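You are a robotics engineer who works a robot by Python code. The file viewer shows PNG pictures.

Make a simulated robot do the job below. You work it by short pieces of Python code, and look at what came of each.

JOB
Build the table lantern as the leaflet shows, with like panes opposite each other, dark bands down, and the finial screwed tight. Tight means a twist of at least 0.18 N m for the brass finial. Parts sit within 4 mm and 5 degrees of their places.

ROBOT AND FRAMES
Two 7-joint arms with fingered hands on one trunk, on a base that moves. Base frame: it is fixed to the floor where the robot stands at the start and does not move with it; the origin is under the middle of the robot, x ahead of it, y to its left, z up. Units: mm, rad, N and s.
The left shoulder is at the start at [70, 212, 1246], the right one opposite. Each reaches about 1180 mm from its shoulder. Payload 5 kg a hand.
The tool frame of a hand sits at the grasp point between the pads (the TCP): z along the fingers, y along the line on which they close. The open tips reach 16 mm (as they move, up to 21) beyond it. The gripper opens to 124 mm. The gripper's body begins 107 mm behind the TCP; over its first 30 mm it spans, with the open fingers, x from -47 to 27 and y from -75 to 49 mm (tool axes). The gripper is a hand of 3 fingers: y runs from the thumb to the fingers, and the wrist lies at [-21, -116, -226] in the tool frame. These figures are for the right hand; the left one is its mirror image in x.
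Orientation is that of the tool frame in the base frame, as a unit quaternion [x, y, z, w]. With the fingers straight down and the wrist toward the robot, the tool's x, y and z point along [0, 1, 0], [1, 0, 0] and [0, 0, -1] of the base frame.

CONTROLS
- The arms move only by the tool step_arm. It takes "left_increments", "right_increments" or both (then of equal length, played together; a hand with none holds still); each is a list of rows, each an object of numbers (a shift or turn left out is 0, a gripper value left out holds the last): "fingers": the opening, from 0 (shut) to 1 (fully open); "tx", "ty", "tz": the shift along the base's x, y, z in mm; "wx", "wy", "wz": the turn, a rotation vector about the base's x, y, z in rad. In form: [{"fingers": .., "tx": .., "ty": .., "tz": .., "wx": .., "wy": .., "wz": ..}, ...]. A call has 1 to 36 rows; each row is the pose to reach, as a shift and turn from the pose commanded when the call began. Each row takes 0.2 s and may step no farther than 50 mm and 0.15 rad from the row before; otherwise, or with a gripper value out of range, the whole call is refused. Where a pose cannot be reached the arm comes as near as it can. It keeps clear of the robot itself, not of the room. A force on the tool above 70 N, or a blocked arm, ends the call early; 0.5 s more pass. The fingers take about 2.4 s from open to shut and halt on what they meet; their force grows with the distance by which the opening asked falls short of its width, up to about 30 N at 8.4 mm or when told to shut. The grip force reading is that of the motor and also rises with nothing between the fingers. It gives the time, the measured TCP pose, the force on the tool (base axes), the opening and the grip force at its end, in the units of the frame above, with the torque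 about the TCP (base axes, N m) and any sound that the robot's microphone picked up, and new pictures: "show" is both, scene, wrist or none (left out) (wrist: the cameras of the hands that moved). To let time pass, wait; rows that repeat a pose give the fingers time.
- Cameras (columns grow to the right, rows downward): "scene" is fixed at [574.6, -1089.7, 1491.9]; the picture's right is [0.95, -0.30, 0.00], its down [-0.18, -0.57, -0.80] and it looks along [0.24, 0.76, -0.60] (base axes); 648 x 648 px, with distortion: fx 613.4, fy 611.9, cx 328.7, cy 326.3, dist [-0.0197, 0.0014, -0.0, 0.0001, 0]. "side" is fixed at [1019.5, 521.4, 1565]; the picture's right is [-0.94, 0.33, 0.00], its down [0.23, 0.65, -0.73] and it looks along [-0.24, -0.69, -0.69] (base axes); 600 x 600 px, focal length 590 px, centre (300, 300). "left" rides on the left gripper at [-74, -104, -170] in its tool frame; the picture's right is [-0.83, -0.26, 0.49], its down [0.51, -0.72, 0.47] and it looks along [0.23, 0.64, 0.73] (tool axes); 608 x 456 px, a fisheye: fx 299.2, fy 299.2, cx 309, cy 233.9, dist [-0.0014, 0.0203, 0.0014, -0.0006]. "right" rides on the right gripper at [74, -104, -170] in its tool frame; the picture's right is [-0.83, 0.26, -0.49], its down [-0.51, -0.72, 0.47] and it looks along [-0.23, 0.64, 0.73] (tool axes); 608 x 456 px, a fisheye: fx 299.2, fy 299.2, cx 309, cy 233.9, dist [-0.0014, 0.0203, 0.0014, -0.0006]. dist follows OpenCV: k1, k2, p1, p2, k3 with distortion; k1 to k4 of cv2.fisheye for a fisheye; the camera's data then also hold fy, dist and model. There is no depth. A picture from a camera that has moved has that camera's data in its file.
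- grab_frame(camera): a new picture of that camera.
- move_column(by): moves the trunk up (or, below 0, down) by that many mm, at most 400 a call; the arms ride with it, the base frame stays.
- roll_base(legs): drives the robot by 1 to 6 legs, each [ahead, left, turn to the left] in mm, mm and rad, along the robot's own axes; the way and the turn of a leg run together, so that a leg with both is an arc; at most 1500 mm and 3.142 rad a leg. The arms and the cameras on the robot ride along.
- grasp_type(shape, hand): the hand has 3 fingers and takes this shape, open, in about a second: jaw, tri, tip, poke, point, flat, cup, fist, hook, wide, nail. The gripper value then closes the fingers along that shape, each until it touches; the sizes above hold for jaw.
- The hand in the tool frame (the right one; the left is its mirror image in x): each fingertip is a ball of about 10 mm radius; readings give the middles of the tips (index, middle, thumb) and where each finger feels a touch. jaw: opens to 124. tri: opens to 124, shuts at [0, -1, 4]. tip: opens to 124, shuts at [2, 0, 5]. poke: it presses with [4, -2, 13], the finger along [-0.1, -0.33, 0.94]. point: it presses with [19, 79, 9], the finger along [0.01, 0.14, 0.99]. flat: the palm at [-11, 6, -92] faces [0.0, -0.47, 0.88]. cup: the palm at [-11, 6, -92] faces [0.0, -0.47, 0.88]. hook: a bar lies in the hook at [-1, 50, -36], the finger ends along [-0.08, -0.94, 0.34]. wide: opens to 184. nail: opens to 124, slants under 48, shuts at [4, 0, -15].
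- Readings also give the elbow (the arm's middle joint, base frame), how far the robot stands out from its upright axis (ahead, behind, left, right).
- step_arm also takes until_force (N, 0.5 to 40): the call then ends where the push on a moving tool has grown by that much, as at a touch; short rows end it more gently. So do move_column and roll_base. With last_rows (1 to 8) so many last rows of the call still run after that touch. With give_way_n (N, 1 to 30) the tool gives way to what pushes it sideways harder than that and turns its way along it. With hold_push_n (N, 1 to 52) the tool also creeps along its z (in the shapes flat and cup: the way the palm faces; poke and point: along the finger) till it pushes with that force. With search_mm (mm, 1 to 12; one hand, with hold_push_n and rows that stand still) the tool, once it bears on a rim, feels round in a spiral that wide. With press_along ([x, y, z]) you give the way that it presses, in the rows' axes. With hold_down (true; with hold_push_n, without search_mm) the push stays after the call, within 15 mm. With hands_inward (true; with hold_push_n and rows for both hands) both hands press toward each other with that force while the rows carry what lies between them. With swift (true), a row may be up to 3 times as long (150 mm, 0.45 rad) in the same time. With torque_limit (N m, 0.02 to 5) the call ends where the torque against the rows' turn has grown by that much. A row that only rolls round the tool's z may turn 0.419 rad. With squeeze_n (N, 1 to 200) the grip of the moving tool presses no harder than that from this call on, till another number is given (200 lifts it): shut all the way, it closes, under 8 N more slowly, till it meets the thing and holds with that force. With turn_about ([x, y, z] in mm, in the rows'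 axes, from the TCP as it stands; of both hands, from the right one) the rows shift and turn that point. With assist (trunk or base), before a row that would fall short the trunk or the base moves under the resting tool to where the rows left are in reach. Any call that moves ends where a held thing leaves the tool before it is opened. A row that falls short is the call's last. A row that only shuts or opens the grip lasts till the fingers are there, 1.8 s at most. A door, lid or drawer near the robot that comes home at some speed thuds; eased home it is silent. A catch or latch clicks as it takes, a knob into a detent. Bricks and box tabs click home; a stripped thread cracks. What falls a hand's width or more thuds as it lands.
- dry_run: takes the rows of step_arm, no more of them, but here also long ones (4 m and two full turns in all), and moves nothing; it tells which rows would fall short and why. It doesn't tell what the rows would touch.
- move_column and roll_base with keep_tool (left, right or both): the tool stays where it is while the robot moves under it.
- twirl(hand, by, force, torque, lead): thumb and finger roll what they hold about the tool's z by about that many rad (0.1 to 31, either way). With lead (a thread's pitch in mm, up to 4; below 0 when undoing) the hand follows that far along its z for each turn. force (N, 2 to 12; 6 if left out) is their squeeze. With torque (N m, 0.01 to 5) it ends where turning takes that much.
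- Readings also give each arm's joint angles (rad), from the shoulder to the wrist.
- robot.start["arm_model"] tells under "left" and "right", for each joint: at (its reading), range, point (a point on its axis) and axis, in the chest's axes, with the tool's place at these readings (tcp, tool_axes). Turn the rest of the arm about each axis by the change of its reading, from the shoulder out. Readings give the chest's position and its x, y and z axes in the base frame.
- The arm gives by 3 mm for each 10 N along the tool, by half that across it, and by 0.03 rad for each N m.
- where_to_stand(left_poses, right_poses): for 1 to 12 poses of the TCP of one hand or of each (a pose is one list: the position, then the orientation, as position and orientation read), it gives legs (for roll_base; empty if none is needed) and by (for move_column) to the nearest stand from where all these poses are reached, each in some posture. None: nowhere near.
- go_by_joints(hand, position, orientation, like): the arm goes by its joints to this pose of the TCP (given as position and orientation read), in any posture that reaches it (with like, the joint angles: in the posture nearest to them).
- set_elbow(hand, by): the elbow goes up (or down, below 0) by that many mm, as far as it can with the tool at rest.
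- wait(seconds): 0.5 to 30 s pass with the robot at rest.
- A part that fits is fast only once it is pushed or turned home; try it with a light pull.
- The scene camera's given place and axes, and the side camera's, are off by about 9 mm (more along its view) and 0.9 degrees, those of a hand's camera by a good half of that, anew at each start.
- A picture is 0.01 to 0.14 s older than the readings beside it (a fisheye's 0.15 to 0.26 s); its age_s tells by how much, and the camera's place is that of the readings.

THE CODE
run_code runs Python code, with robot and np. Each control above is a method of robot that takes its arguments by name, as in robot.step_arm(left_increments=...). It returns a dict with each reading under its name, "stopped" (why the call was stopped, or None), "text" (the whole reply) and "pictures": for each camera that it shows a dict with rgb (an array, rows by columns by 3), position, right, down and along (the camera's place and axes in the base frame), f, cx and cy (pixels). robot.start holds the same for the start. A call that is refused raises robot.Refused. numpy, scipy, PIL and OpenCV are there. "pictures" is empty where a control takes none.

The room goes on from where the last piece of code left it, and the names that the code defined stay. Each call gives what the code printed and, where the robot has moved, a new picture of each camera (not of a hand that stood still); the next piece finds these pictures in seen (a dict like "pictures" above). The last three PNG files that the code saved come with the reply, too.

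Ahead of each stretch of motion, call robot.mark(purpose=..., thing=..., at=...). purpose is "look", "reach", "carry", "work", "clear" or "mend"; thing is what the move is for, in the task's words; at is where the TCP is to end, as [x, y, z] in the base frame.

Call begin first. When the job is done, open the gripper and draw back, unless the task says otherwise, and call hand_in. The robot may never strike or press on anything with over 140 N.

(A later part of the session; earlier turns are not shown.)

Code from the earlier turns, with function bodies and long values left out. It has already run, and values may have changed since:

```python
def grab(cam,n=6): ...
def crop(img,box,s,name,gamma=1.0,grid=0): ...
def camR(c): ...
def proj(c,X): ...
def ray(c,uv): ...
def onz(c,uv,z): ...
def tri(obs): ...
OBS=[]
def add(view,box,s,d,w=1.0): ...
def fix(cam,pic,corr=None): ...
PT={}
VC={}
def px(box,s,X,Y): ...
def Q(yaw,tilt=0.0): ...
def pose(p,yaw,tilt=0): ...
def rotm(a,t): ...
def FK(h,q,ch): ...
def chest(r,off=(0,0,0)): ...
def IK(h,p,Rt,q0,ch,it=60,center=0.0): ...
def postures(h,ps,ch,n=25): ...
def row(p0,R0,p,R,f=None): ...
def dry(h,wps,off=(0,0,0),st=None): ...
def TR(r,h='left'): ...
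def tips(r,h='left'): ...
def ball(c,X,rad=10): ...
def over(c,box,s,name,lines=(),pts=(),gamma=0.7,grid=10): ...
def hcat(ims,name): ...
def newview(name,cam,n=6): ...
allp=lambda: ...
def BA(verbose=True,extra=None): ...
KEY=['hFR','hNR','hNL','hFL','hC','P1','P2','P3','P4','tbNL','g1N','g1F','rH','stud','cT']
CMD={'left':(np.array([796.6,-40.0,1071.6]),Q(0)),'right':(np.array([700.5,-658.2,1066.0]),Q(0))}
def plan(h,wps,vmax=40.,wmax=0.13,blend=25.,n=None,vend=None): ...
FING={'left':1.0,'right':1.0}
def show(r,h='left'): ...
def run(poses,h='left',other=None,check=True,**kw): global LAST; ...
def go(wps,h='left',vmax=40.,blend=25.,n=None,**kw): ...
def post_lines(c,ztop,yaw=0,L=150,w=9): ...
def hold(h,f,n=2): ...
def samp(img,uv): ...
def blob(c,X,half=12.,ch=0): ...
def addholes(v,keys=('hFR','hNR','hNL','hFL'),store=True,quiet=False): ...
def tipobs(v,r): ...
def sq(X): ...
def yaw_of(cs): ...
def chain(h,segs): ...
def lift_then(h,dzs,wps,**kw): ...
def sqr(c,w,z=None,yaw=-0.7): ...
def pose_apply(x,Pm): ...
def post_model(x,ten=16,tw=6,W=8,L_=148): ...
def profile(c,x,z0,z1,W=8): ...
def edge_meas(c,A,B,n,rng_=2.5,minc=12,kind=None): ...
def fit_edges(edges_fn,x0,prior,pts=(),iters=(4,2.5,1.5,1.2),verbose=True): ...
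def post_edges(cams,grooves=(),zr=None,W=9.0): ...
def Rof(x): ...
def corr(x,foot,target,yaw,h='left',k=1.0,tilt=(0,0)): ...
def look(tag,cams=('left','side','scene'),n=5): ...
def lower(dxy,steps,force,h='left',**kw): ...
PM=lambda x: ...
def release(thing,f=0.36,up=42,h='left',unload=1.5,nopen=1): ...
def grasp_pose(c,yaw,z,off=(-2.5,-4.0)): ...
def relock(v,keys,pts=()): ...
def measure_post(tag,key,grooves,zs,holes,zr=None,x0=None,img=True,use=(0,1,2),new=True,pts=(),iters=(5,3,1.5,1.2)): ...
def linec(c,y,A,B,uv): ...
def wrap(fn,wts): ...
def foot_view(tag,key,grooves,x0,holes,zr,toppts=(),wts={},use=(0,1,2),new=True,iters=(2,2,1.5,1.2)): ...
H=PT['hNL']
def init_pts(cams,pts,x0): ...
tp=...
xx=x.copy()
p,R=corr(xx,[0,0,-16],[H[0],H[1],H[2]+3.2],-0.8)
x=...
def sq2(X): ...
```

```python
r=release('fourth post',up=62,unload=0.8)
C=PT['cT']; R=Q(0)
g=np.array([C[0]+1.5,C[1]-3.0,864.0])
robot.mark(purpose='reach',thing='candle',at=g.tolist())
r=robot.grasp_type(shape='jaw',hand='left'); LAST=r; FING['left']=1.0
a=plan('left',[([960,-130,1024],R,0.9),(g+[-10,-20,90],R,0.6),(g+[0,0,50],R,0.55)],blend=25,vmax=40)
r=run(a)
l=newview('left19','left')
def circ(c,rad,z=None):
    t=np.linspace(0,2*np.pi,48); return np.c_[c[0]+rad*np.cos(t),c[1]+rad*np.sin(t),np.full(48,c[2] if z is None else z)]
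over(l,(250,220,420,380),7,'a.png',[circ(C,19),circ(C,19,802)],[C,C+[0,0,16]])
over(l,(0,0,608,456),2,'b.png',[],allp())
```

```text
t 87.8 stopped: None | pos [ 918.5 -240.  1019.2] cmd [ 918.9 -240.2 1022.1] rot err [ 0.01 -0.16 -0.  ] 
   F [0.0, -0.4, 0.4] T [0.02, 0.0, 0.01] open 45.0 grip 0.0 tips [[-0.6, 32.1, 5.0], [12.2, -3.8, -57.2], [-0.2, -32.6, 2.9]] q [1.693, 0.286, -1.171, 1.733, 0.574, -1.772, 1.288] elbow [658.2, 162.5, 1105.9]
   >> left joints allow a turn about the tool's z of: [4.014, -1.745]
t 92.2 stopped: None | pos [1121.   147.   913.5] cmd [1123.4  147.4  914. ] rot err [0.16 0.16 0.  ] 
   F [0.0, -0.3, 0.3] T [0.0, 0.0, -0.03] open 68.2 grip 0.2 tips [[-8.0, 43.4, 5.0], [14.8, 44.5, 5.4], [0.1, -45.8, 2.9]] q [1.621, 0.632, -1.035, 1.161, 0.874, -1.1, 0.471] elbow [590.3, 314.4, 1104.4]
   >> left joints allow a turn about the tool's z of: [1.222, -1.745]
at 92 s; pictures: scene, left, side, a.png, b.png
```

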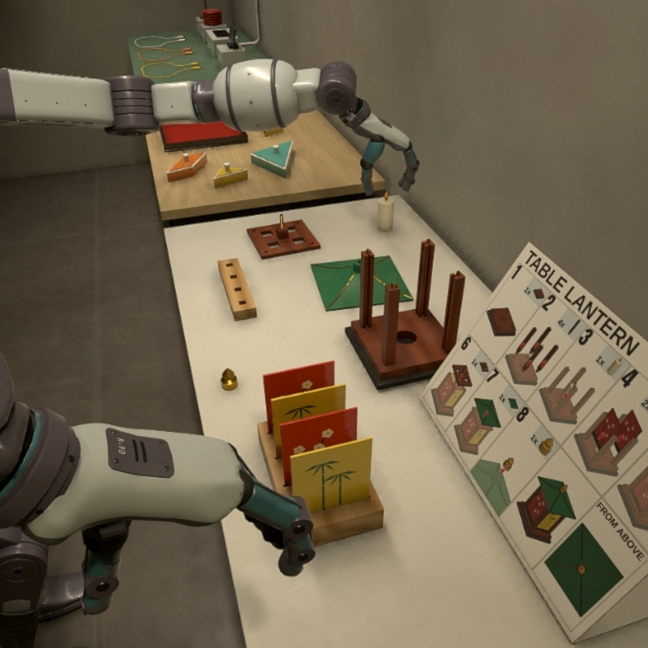

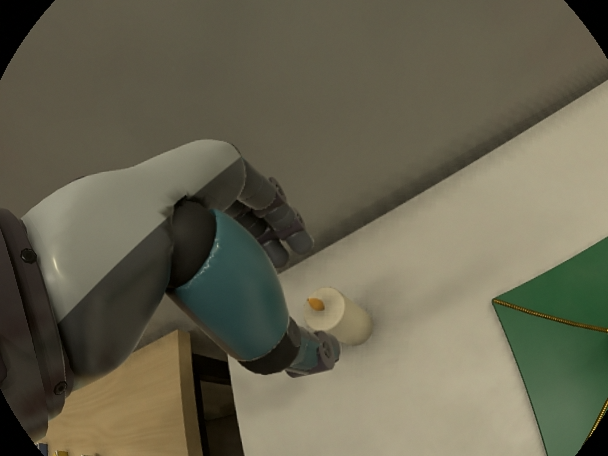

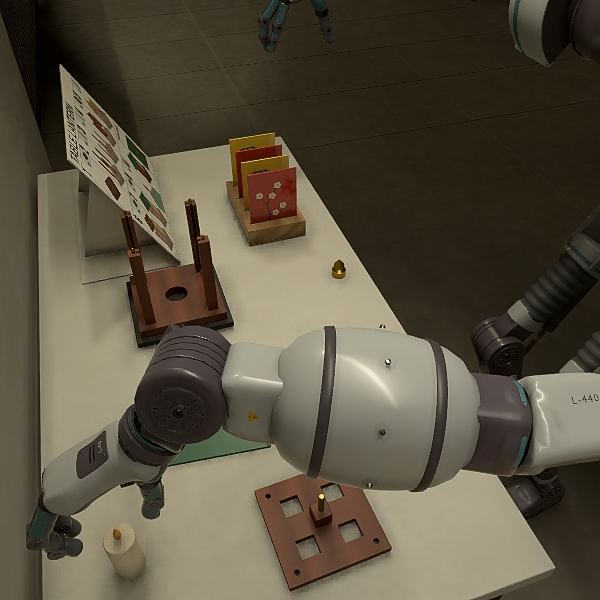

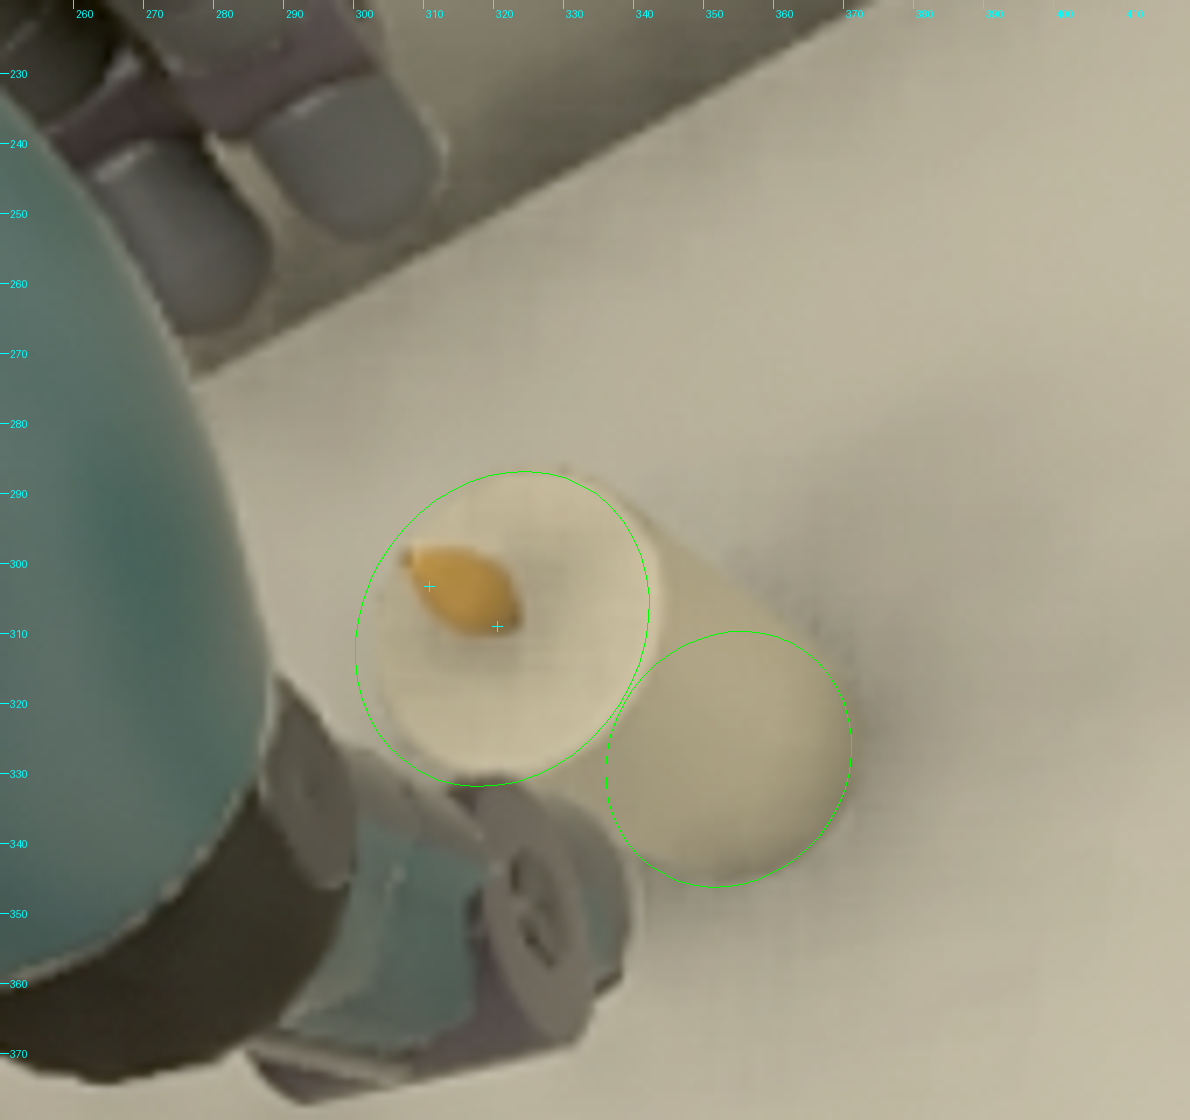

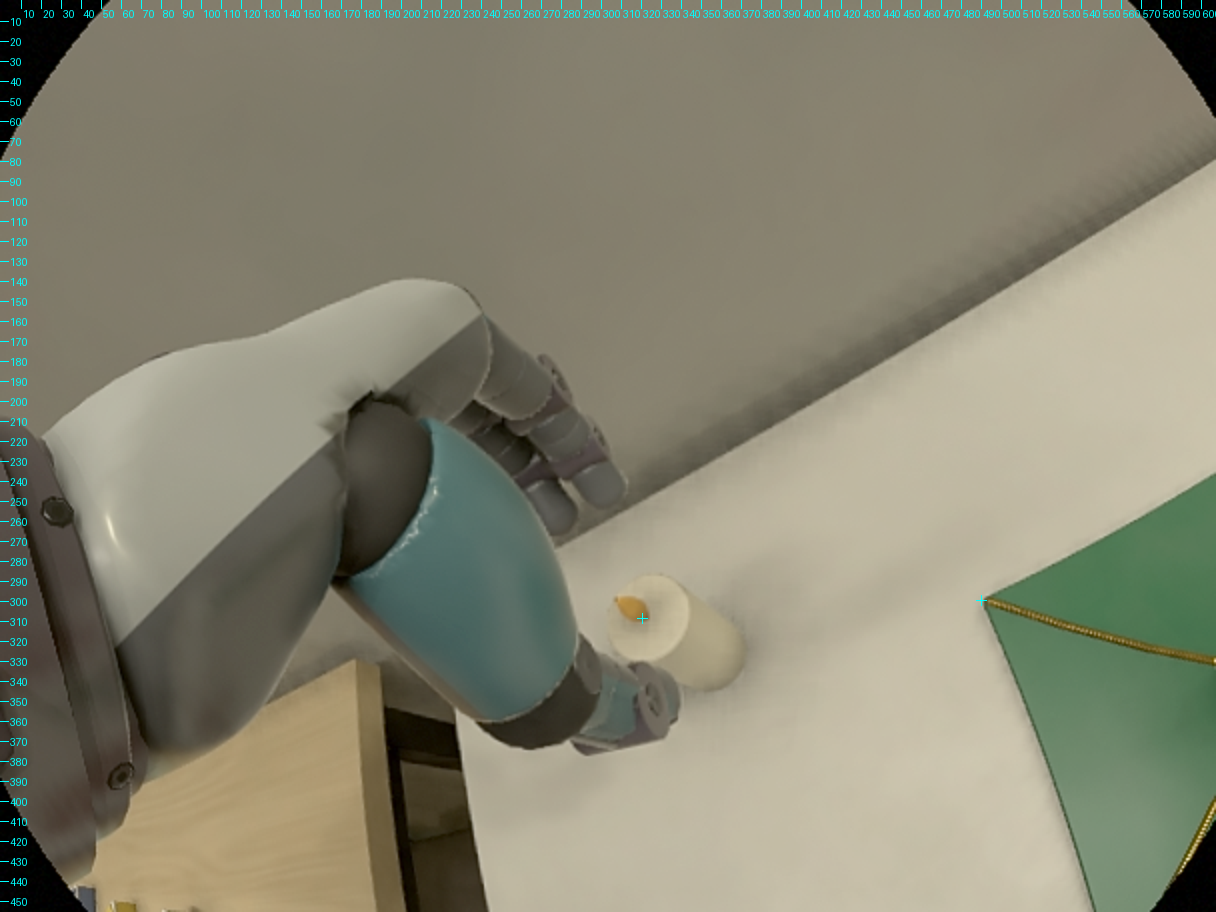

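```python
g=np.array([1123.2,146.2,864.0])
a=plan('left',[(g,R,0.42)],vmax=25)
a+=[(a[-1][0],a[-1][1],0.0)]*2
r=run(a,squeeze_n=12)
l=newview('left20','left')
over(l,(250,220,420,380),7,'a.png',[circ(C,18.5),circ(C,18.5,802)],[C,C+[0,0,16]])
```

```text
t 95.3 stopped: None | pos [1121.8  145.5  862.7] cmd [1123.2  146.2  864. ] rot err [0.08 0.08 0.16] 
   F [-1.0, -0.6, 0.7] T [0.0, -0.05, -0.03] open 29.2 grip 9.1 tips [[-8.6, 22.2, 4.7], [15.3, 25.0, 5.2], [-0.1, -26.9, 2.9]] q [1.569, 0.611, -1.035, 1.121, 0.845, -1.035, 0.468] elbow [584.6, 304.3, 1078.5]
   >> left_mean force: [0.03, -0.03, 0.7]
   >> left_touch: [[-4.8, 16.2, 5.3], [13.4, 17.0, 5.1], [2.1, -18.4, 4.1]]
   >> left joints allow a turn about the tool's z of: [1.047, -1.571]
at 95 s; pictures: scene, left, side, a.png
```

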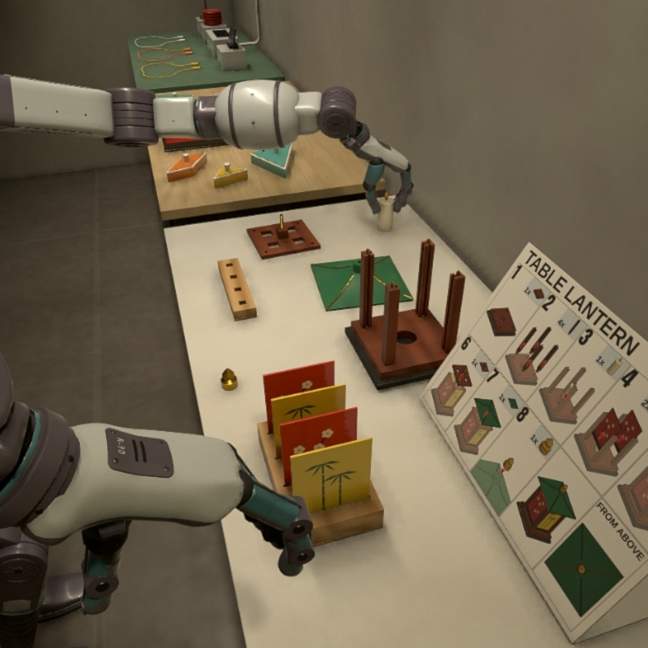

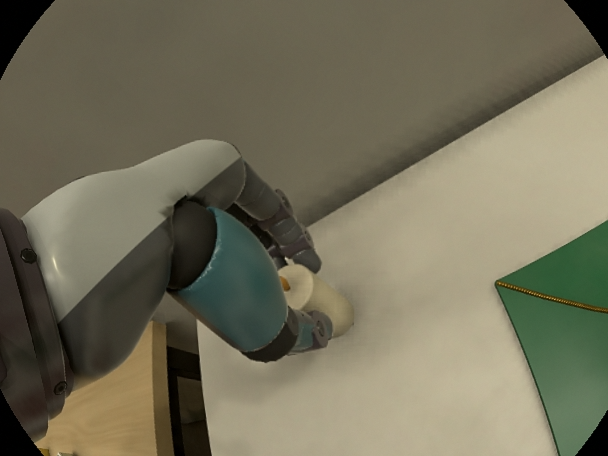

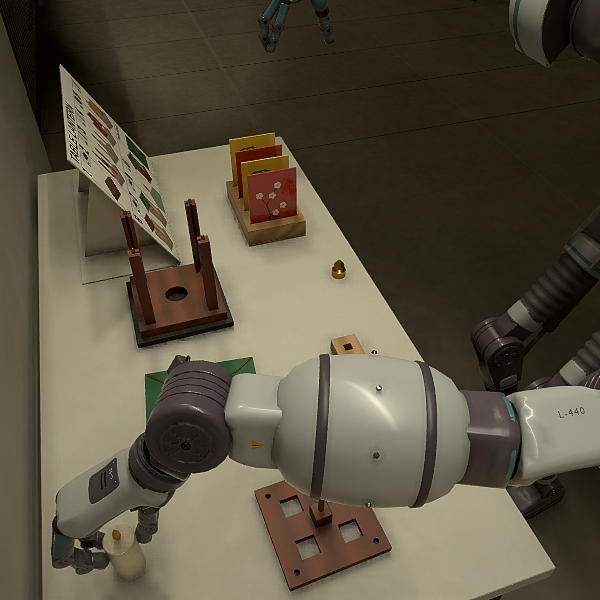

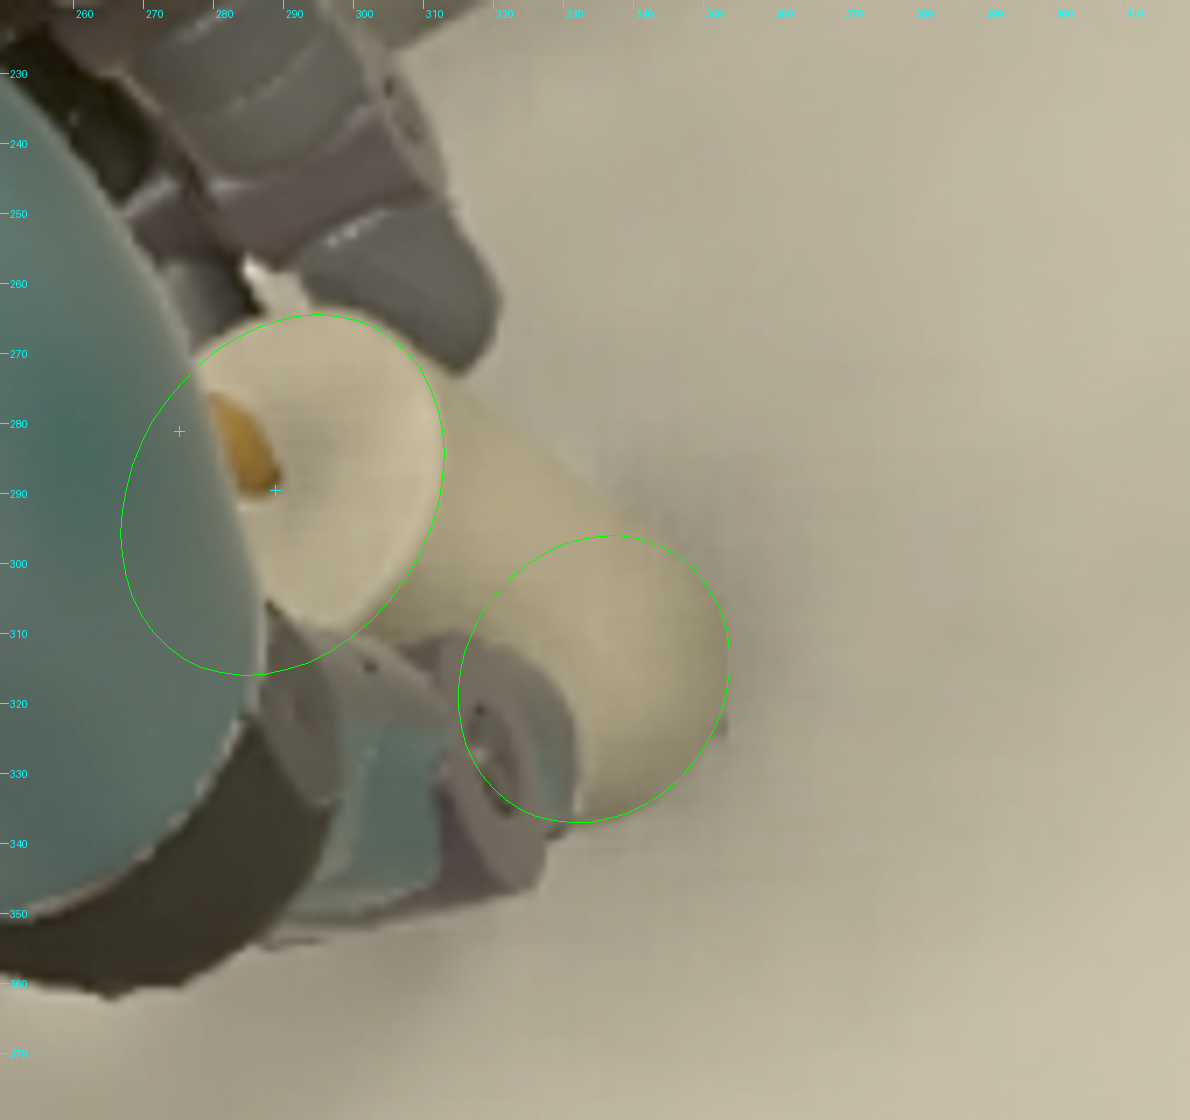

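```python
H=PT['hC']; R=Q(-0.7)
tgt=np.array([H[0]+1.0,H[1]-4.0,902.0])
robot.mark(purpose='carry',thing='candle',at=[tgt[0],tgt[1],875])
a=lift_then('left',[5,16],[([1112,120,930],R),([1000,-170,1075],R),(tgt+[0,0,185],R),(tgt+[0,0,80],R),(tgt,R)],blend=22,vmax=38)
print(np.array([q[0] for q in a]))
r=run(a)
l,s,c=look('21')
Ls=[circ(H,20),circ(H+[0,0,8],18.5),circ(H+[0,0,79],18.5)]
over(l,(250,220,420,380),7,'a.png',Ls,[])
hcat([over(s,(150,235,205,315),11,None,Ls,[]),over(c,(378,275,433,355),11,None,Ls,[])],'b.png')
```

```text
[[1123.2   146.2   869.  ]
 [1123.2   146.2   880.  ]
 [1120.76  140.5   890.87]
 [1114.71  126.27  916.82]
 [1105.09  102.11  938.88]
 [1093.43   71.92  954.04]
 [1081.76   41.69  969.15]
 [1070.08   11.46  984.27]
 [1058.41  -18.77  999.38]
 [1046.73  -49.   1014.5 ]
 [1035.06  -79.23 1029.61]
 [1023.38 -109.46 1044.73]
 [1011.71 -139.68 1059.84]
 [1000.94 -170.73 1072.93]
 [ 993.7  -204.95 1078.13]
 [ 987.39 -240.01 1081.27]
 [ 981.07 -275.06 1084.41]
 [ 976.46 -300.66 1077.05]
 [ 975.85 -304.02 1045.03]
 [ 975.85 -304.02 1009.27]
 [ 975.85 -304.02  973.51]
 [ 975.85 -304.02  937.76]
 [ 975.85 -304.02  910.94]
 [ 975.85 -304.02  902.  ]]
t 100.5 stopped: None | pos [ 975.1 -305.6  898.9] cmd [ 975.85 -304.02  902.  ] rot err [ 0.16 -0.    0.21] 
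   F [0.2, 0.4, -0.3] T [0.01, -0.05, 0.01] open 30.5 grip 8.5 tips [[-7.6, 21.7, 5.6], [16.5, 23.7, 3.3], [-0.1, -26.9, 2.9]] q [1.62, 0.169, -1.251, 1.428, 0.541, -1.461, 1.131] elbow [654.2, 103.6, 1064.7]
   >> left_touch: [[-3.9, 16.2, 4.8], [12.5, 17.0, 3.6], [2.0, -19.1, 3.1]]
   >> left joints allow a turn about the tool's z of: [2.269, -1.745]
at 101 s; pictures: scene, left, side, a.png, b.png
```

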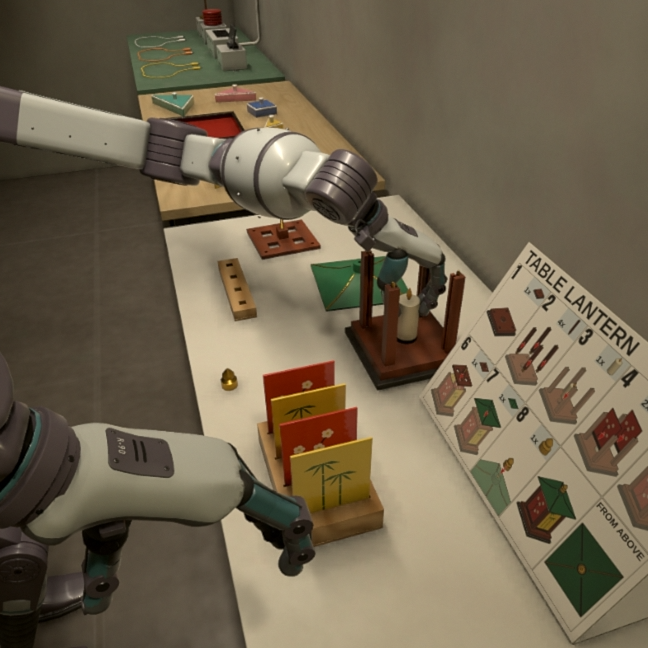

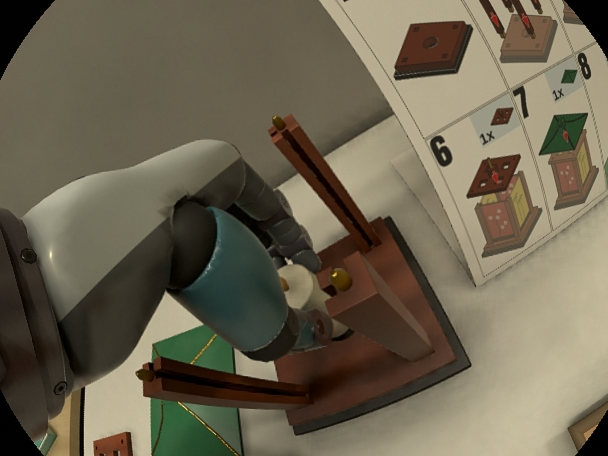

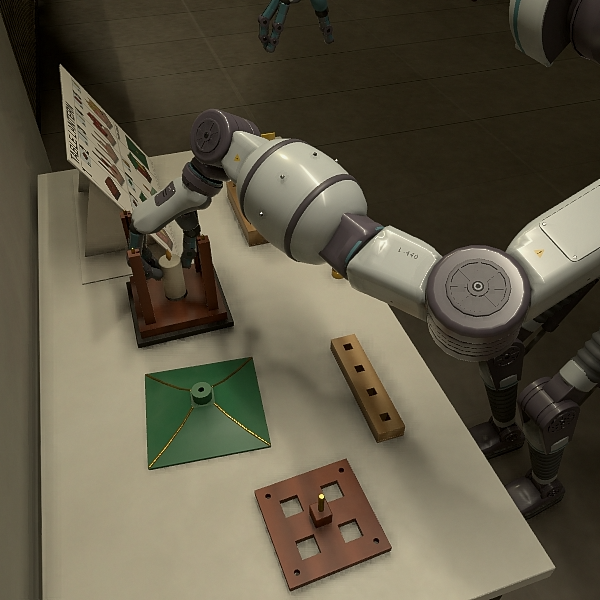

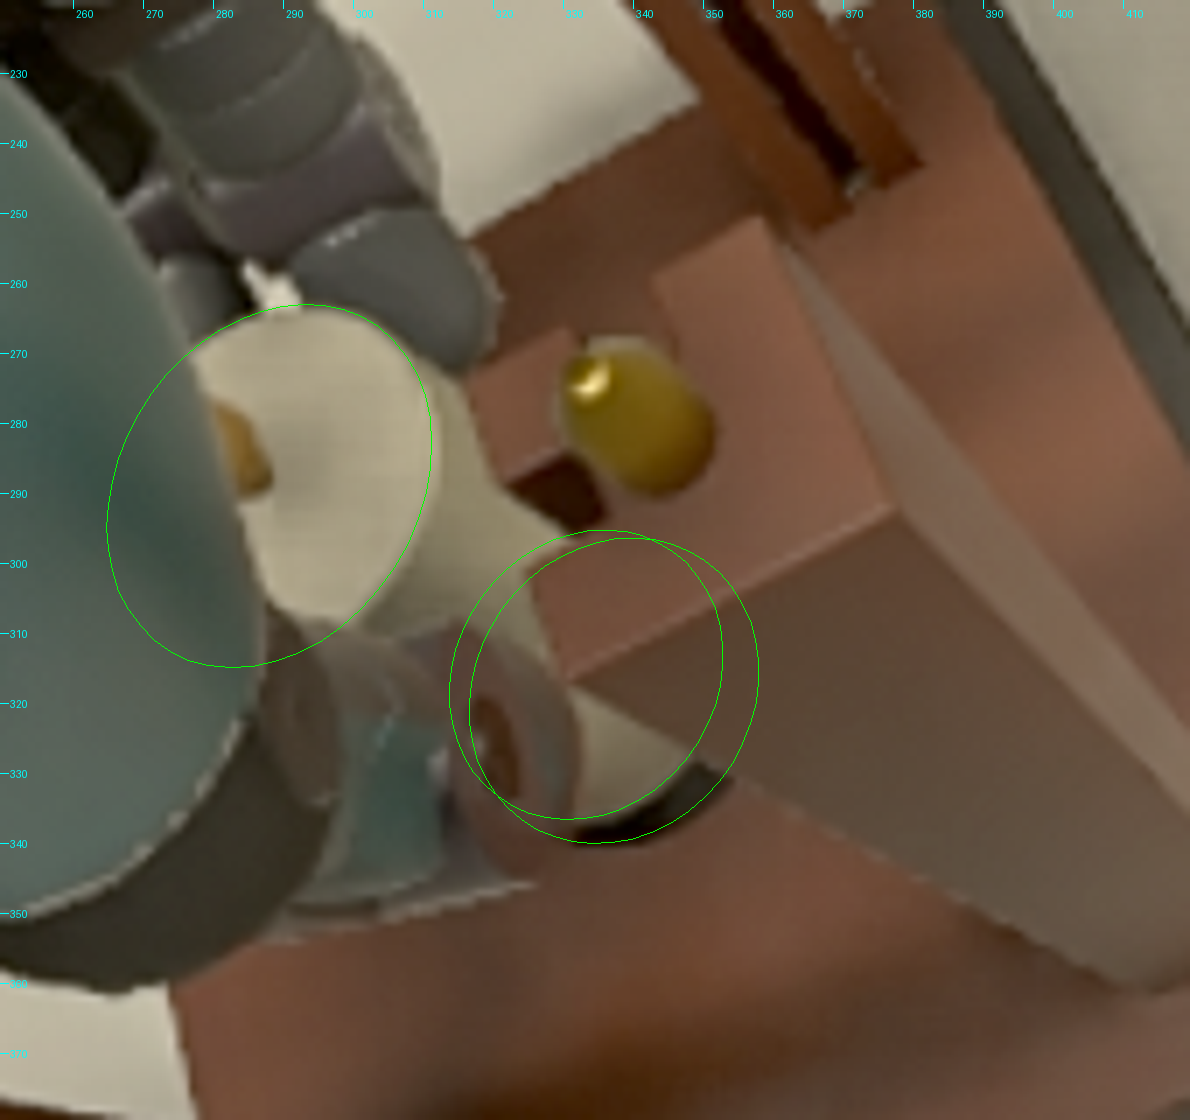

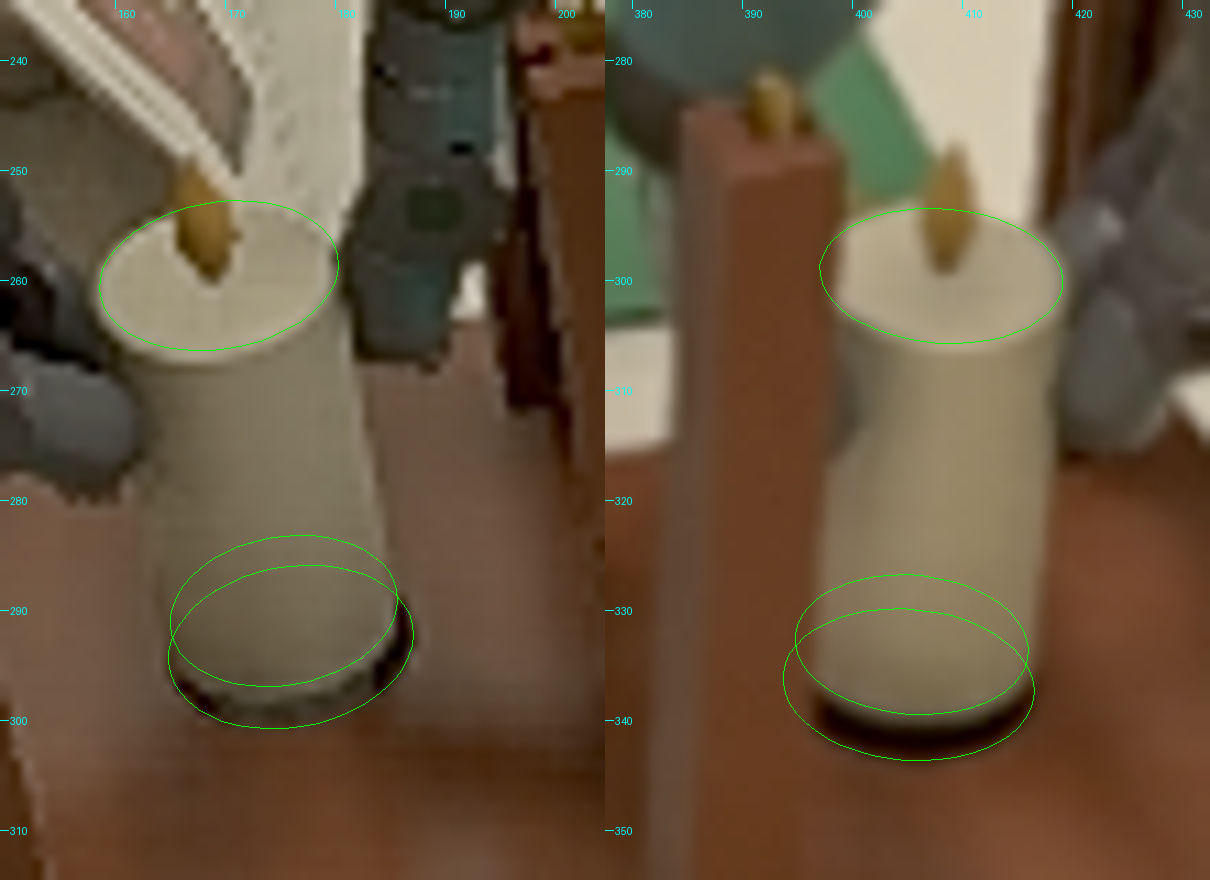

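```python
r=lower((-1.0,0.1),[0.5,2,4,6,8,11,14,17,20,22,24,26,28,30],4)
```

```text
t 103.7 stopped: stopped in row 13 (left hand): the force on the tool changed by as much as was asked; the commanded pose now lies on the row's line, as far along as the tool got | pos [ 974.9 -305.3  876.8] cmd [ 974.9 -305.3  876.8] rot err [0. 0. 0.] 
   F [-1.0, -0.3, 0.2] T [0.01, -0.02, 0.02] open 29.6 grip 11.1 tips [[-9.0, 20.4, 4.7], [15.9, 25.2, 4.0], [0.8, -27.4, 3.5]] q [1.607, 0.171, -1.272, 1.417, 0.529, -1.433, 1.145] elbow [651.9, 107.6, 1058.6]
   >> left_touch: [[-4.9, 15.7, 5.6], [13.1, 16.9, 5.0], [2.7, -18.6, 2.6]]
   >> left joints allow a turn about the tool's z of: [2.269, -1.745]
   >> stopped in row 13 (left hand): the force on the tool changed by as much as was asked; the commanded pose now lies on the row's line, as far along as the tool got
went down 22.100000000000023
at 104 s; pictures: scene, left, side
```

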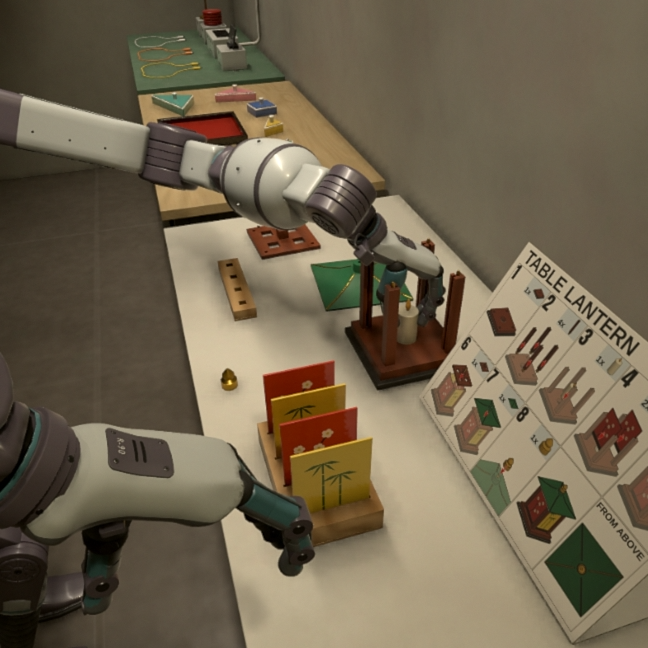

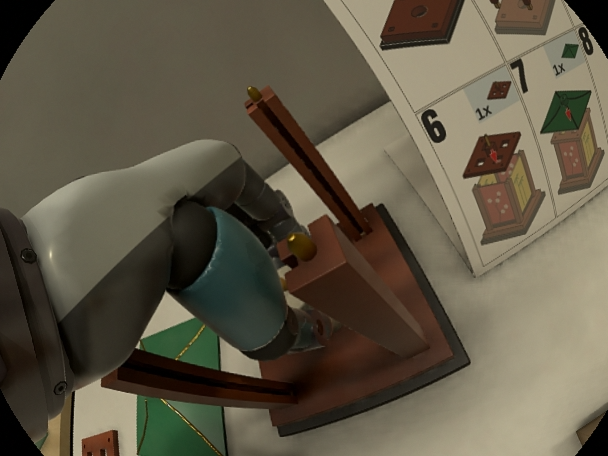

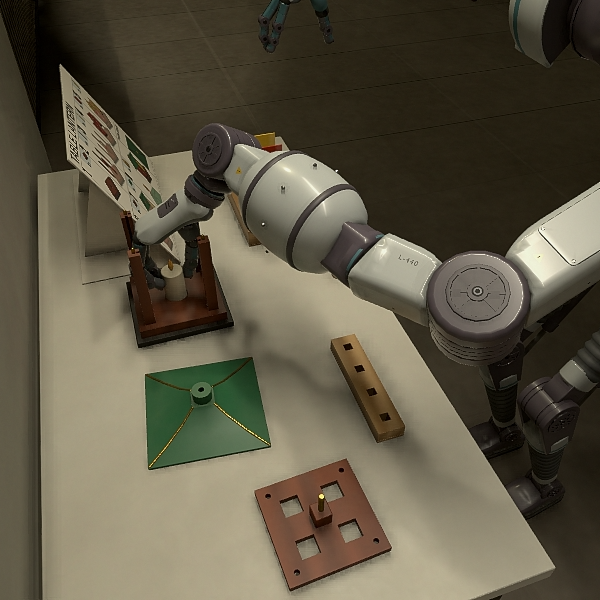

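```python
p,R=CMD['left']
robot.mark(purpose='clear',thing='candle',at=[p[0],p[1],1025])
a=[(p+[0,0,0.5],R,0.42)]*2+[(p+[0,0,d],R,0.42) for d in (8,30,65,100,130,148)]
r=run(a)
def pane_grasp(i,z,off=(2.0,-0.7)):
    N,F=PT['g%dN'%i],PT['g%dF'%i]; c=(N+F)/2; yaw=np.degrees(np.arctan2(*(F-N)[1::-1]))
    return grasp_pose(c,-90+yaw,z,off)
g,R=pane_grasp(1,942); print(g)
robot.mark(purpose='reach',thing='first red pane',at=g.tolist())
a=plan('left',[([880,-365,1028],Q(-35),0.3),(g+[12,8,72],Q(-86),0.13),(g+[0,0,40],R,0.12)],blend=18,vmax=36)
r=run(a)
l=newview('left22','left')
over(l,(200,150,480,430),4.5,'a.png',[np.linspace(PT['g%dN'%i],PT['g%dF'%i],8) for i in (1,2,3,4)],allp())
```

```text
t 106.8 stopped: None | pos [ 974.2 -305.2 1024.9] cmd [ 974.9 -305.3 1024.8] rot err [ 0.16 -0.    0.  ] 
   F [0.1, 0.2, -0.2] T [0.01, 0.0, -0.01] open 51.9 grip 0.1 tips [[-9.8, 36.1, 4.9], [15.3, 36.6, 3.8], [0.1, -37.1, 3.0]] q [1.754, 0.159, -1.173, 1.47, 0.648, -1.604, 1.091] elbow [674.4, 101.7, 1128.9]
   >> left joints allow a turn about the tool's z of: [2.443, -1.92]
[ 738.83 -457.41  942.  ]
t 110.4 stopped: None | pos [ 737.  -456.8  983.3] cmd [ 738.83 -457.41  982.  ] rot err [-0.35 -0.34 -0.04] 
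   F [-0.1, 0.6, -0.5] T [0.0, -0.01, -0.02] open 18.5 grip 8.1 tips [[-9.8, 15.9, 3.7], [15.9, 16.3, 3.6], [0.2, -18.1, 2.6]] q [1.656, 0.099, -1.215, 1.646, 1.3, -1.248, -0.169] elbow [660.2, 75.5, 1081.6]
   >> left joints allow a turn about the tool's z of: [2.793, -3.142]
at 110 s; pictures: scene, left, side, a.png
```

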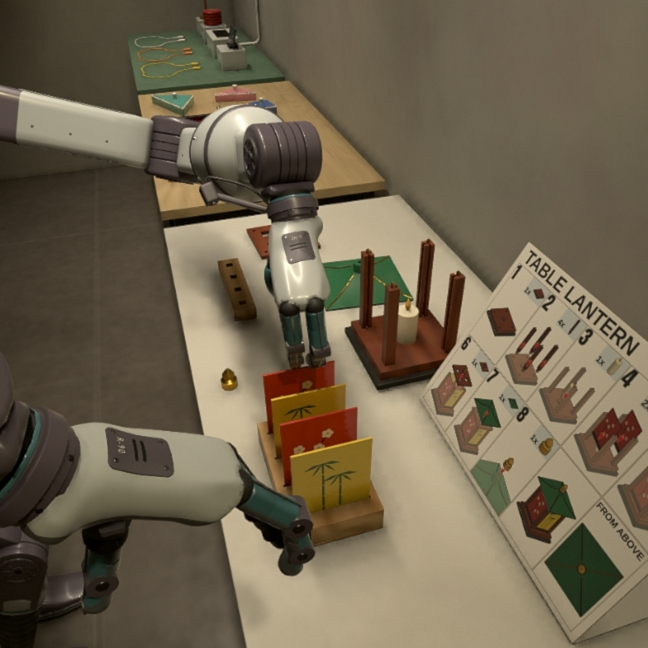

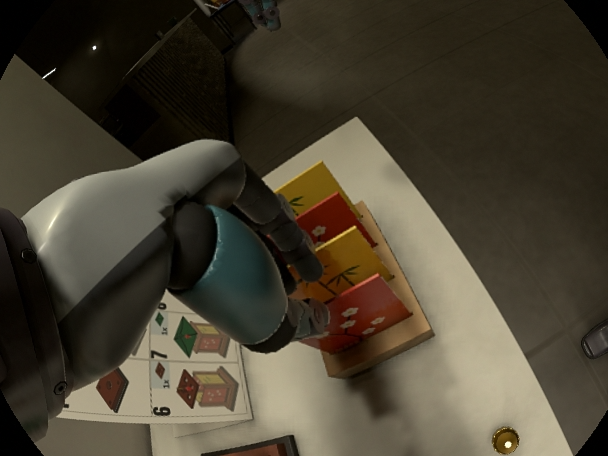

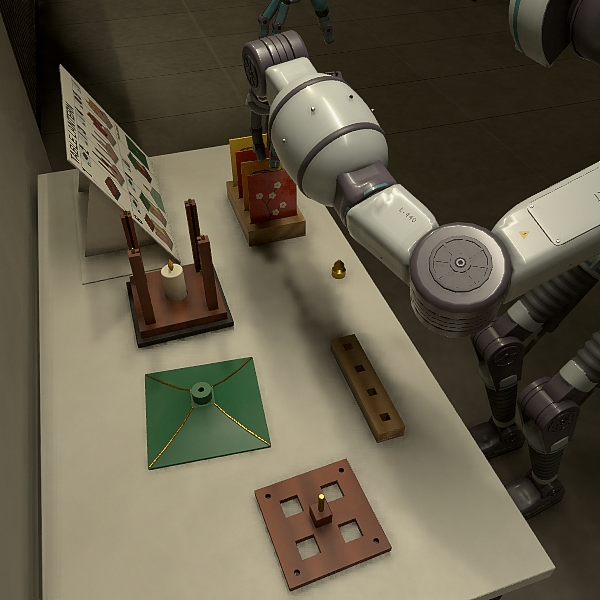

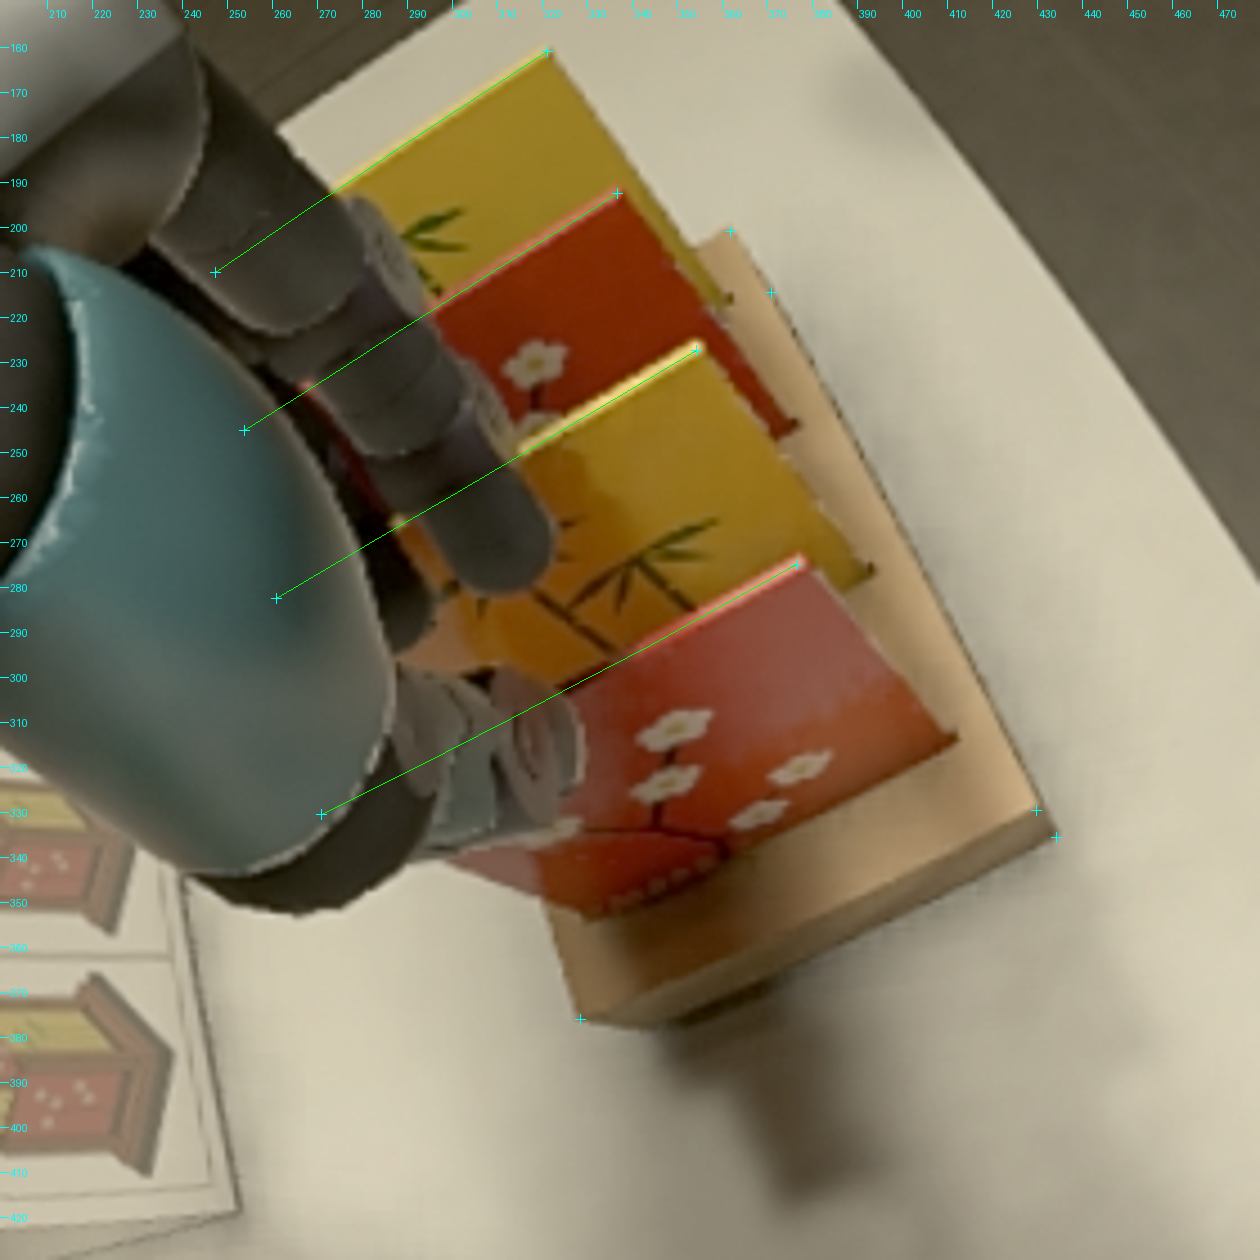

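```python
a=plan('left',[(g+[0.5,-0.5,0],R,0.12)],vmax=20)
a+=[(a[-1][0],a[-1][1],0.0)]*2
r=run(a,squeeze_n=20)
l=newview('left23','left')
over(l,(200,150,480,430),4.5,'a.png',[np.linspace(PT['g%dN'%i],PT['g%dF'%i],8) for i in (1,2,3,4)],allp())
```

```text
t 113.0 stopped: None | pos [ 740.2 -456.7  943.3] cmd [ 739.33 -457.91  942.  ] rot err [-0.35 -0.34 -0.04] 
   F [-0.7, -0.1, 1.4] T [-0.01, 0.03, 0.01] open 1.1 grip 20.1 tips [[-8.3, 8.2, 4.1], [15.3, 7.4, 4.6], [-0.3, -9.7, 2.9]] q [1.62, 0.11, -1.251, 1.63, 1.276, -1.201, -0.195] elbow [656.5, 74.8, 1063.7]
   >> left_mean force: [0.01, 0.48, 0.34]
   >> left_touch: [[-8.4, 0.8, 3.5], [15.1, 0.6, 3.8], [0.1, -1.8, 2.7]]
   >> left joints allow a turn about the tool's z of: [2.793, -3.142]
at 113 s; pictures: scene, left, side, a.png
```

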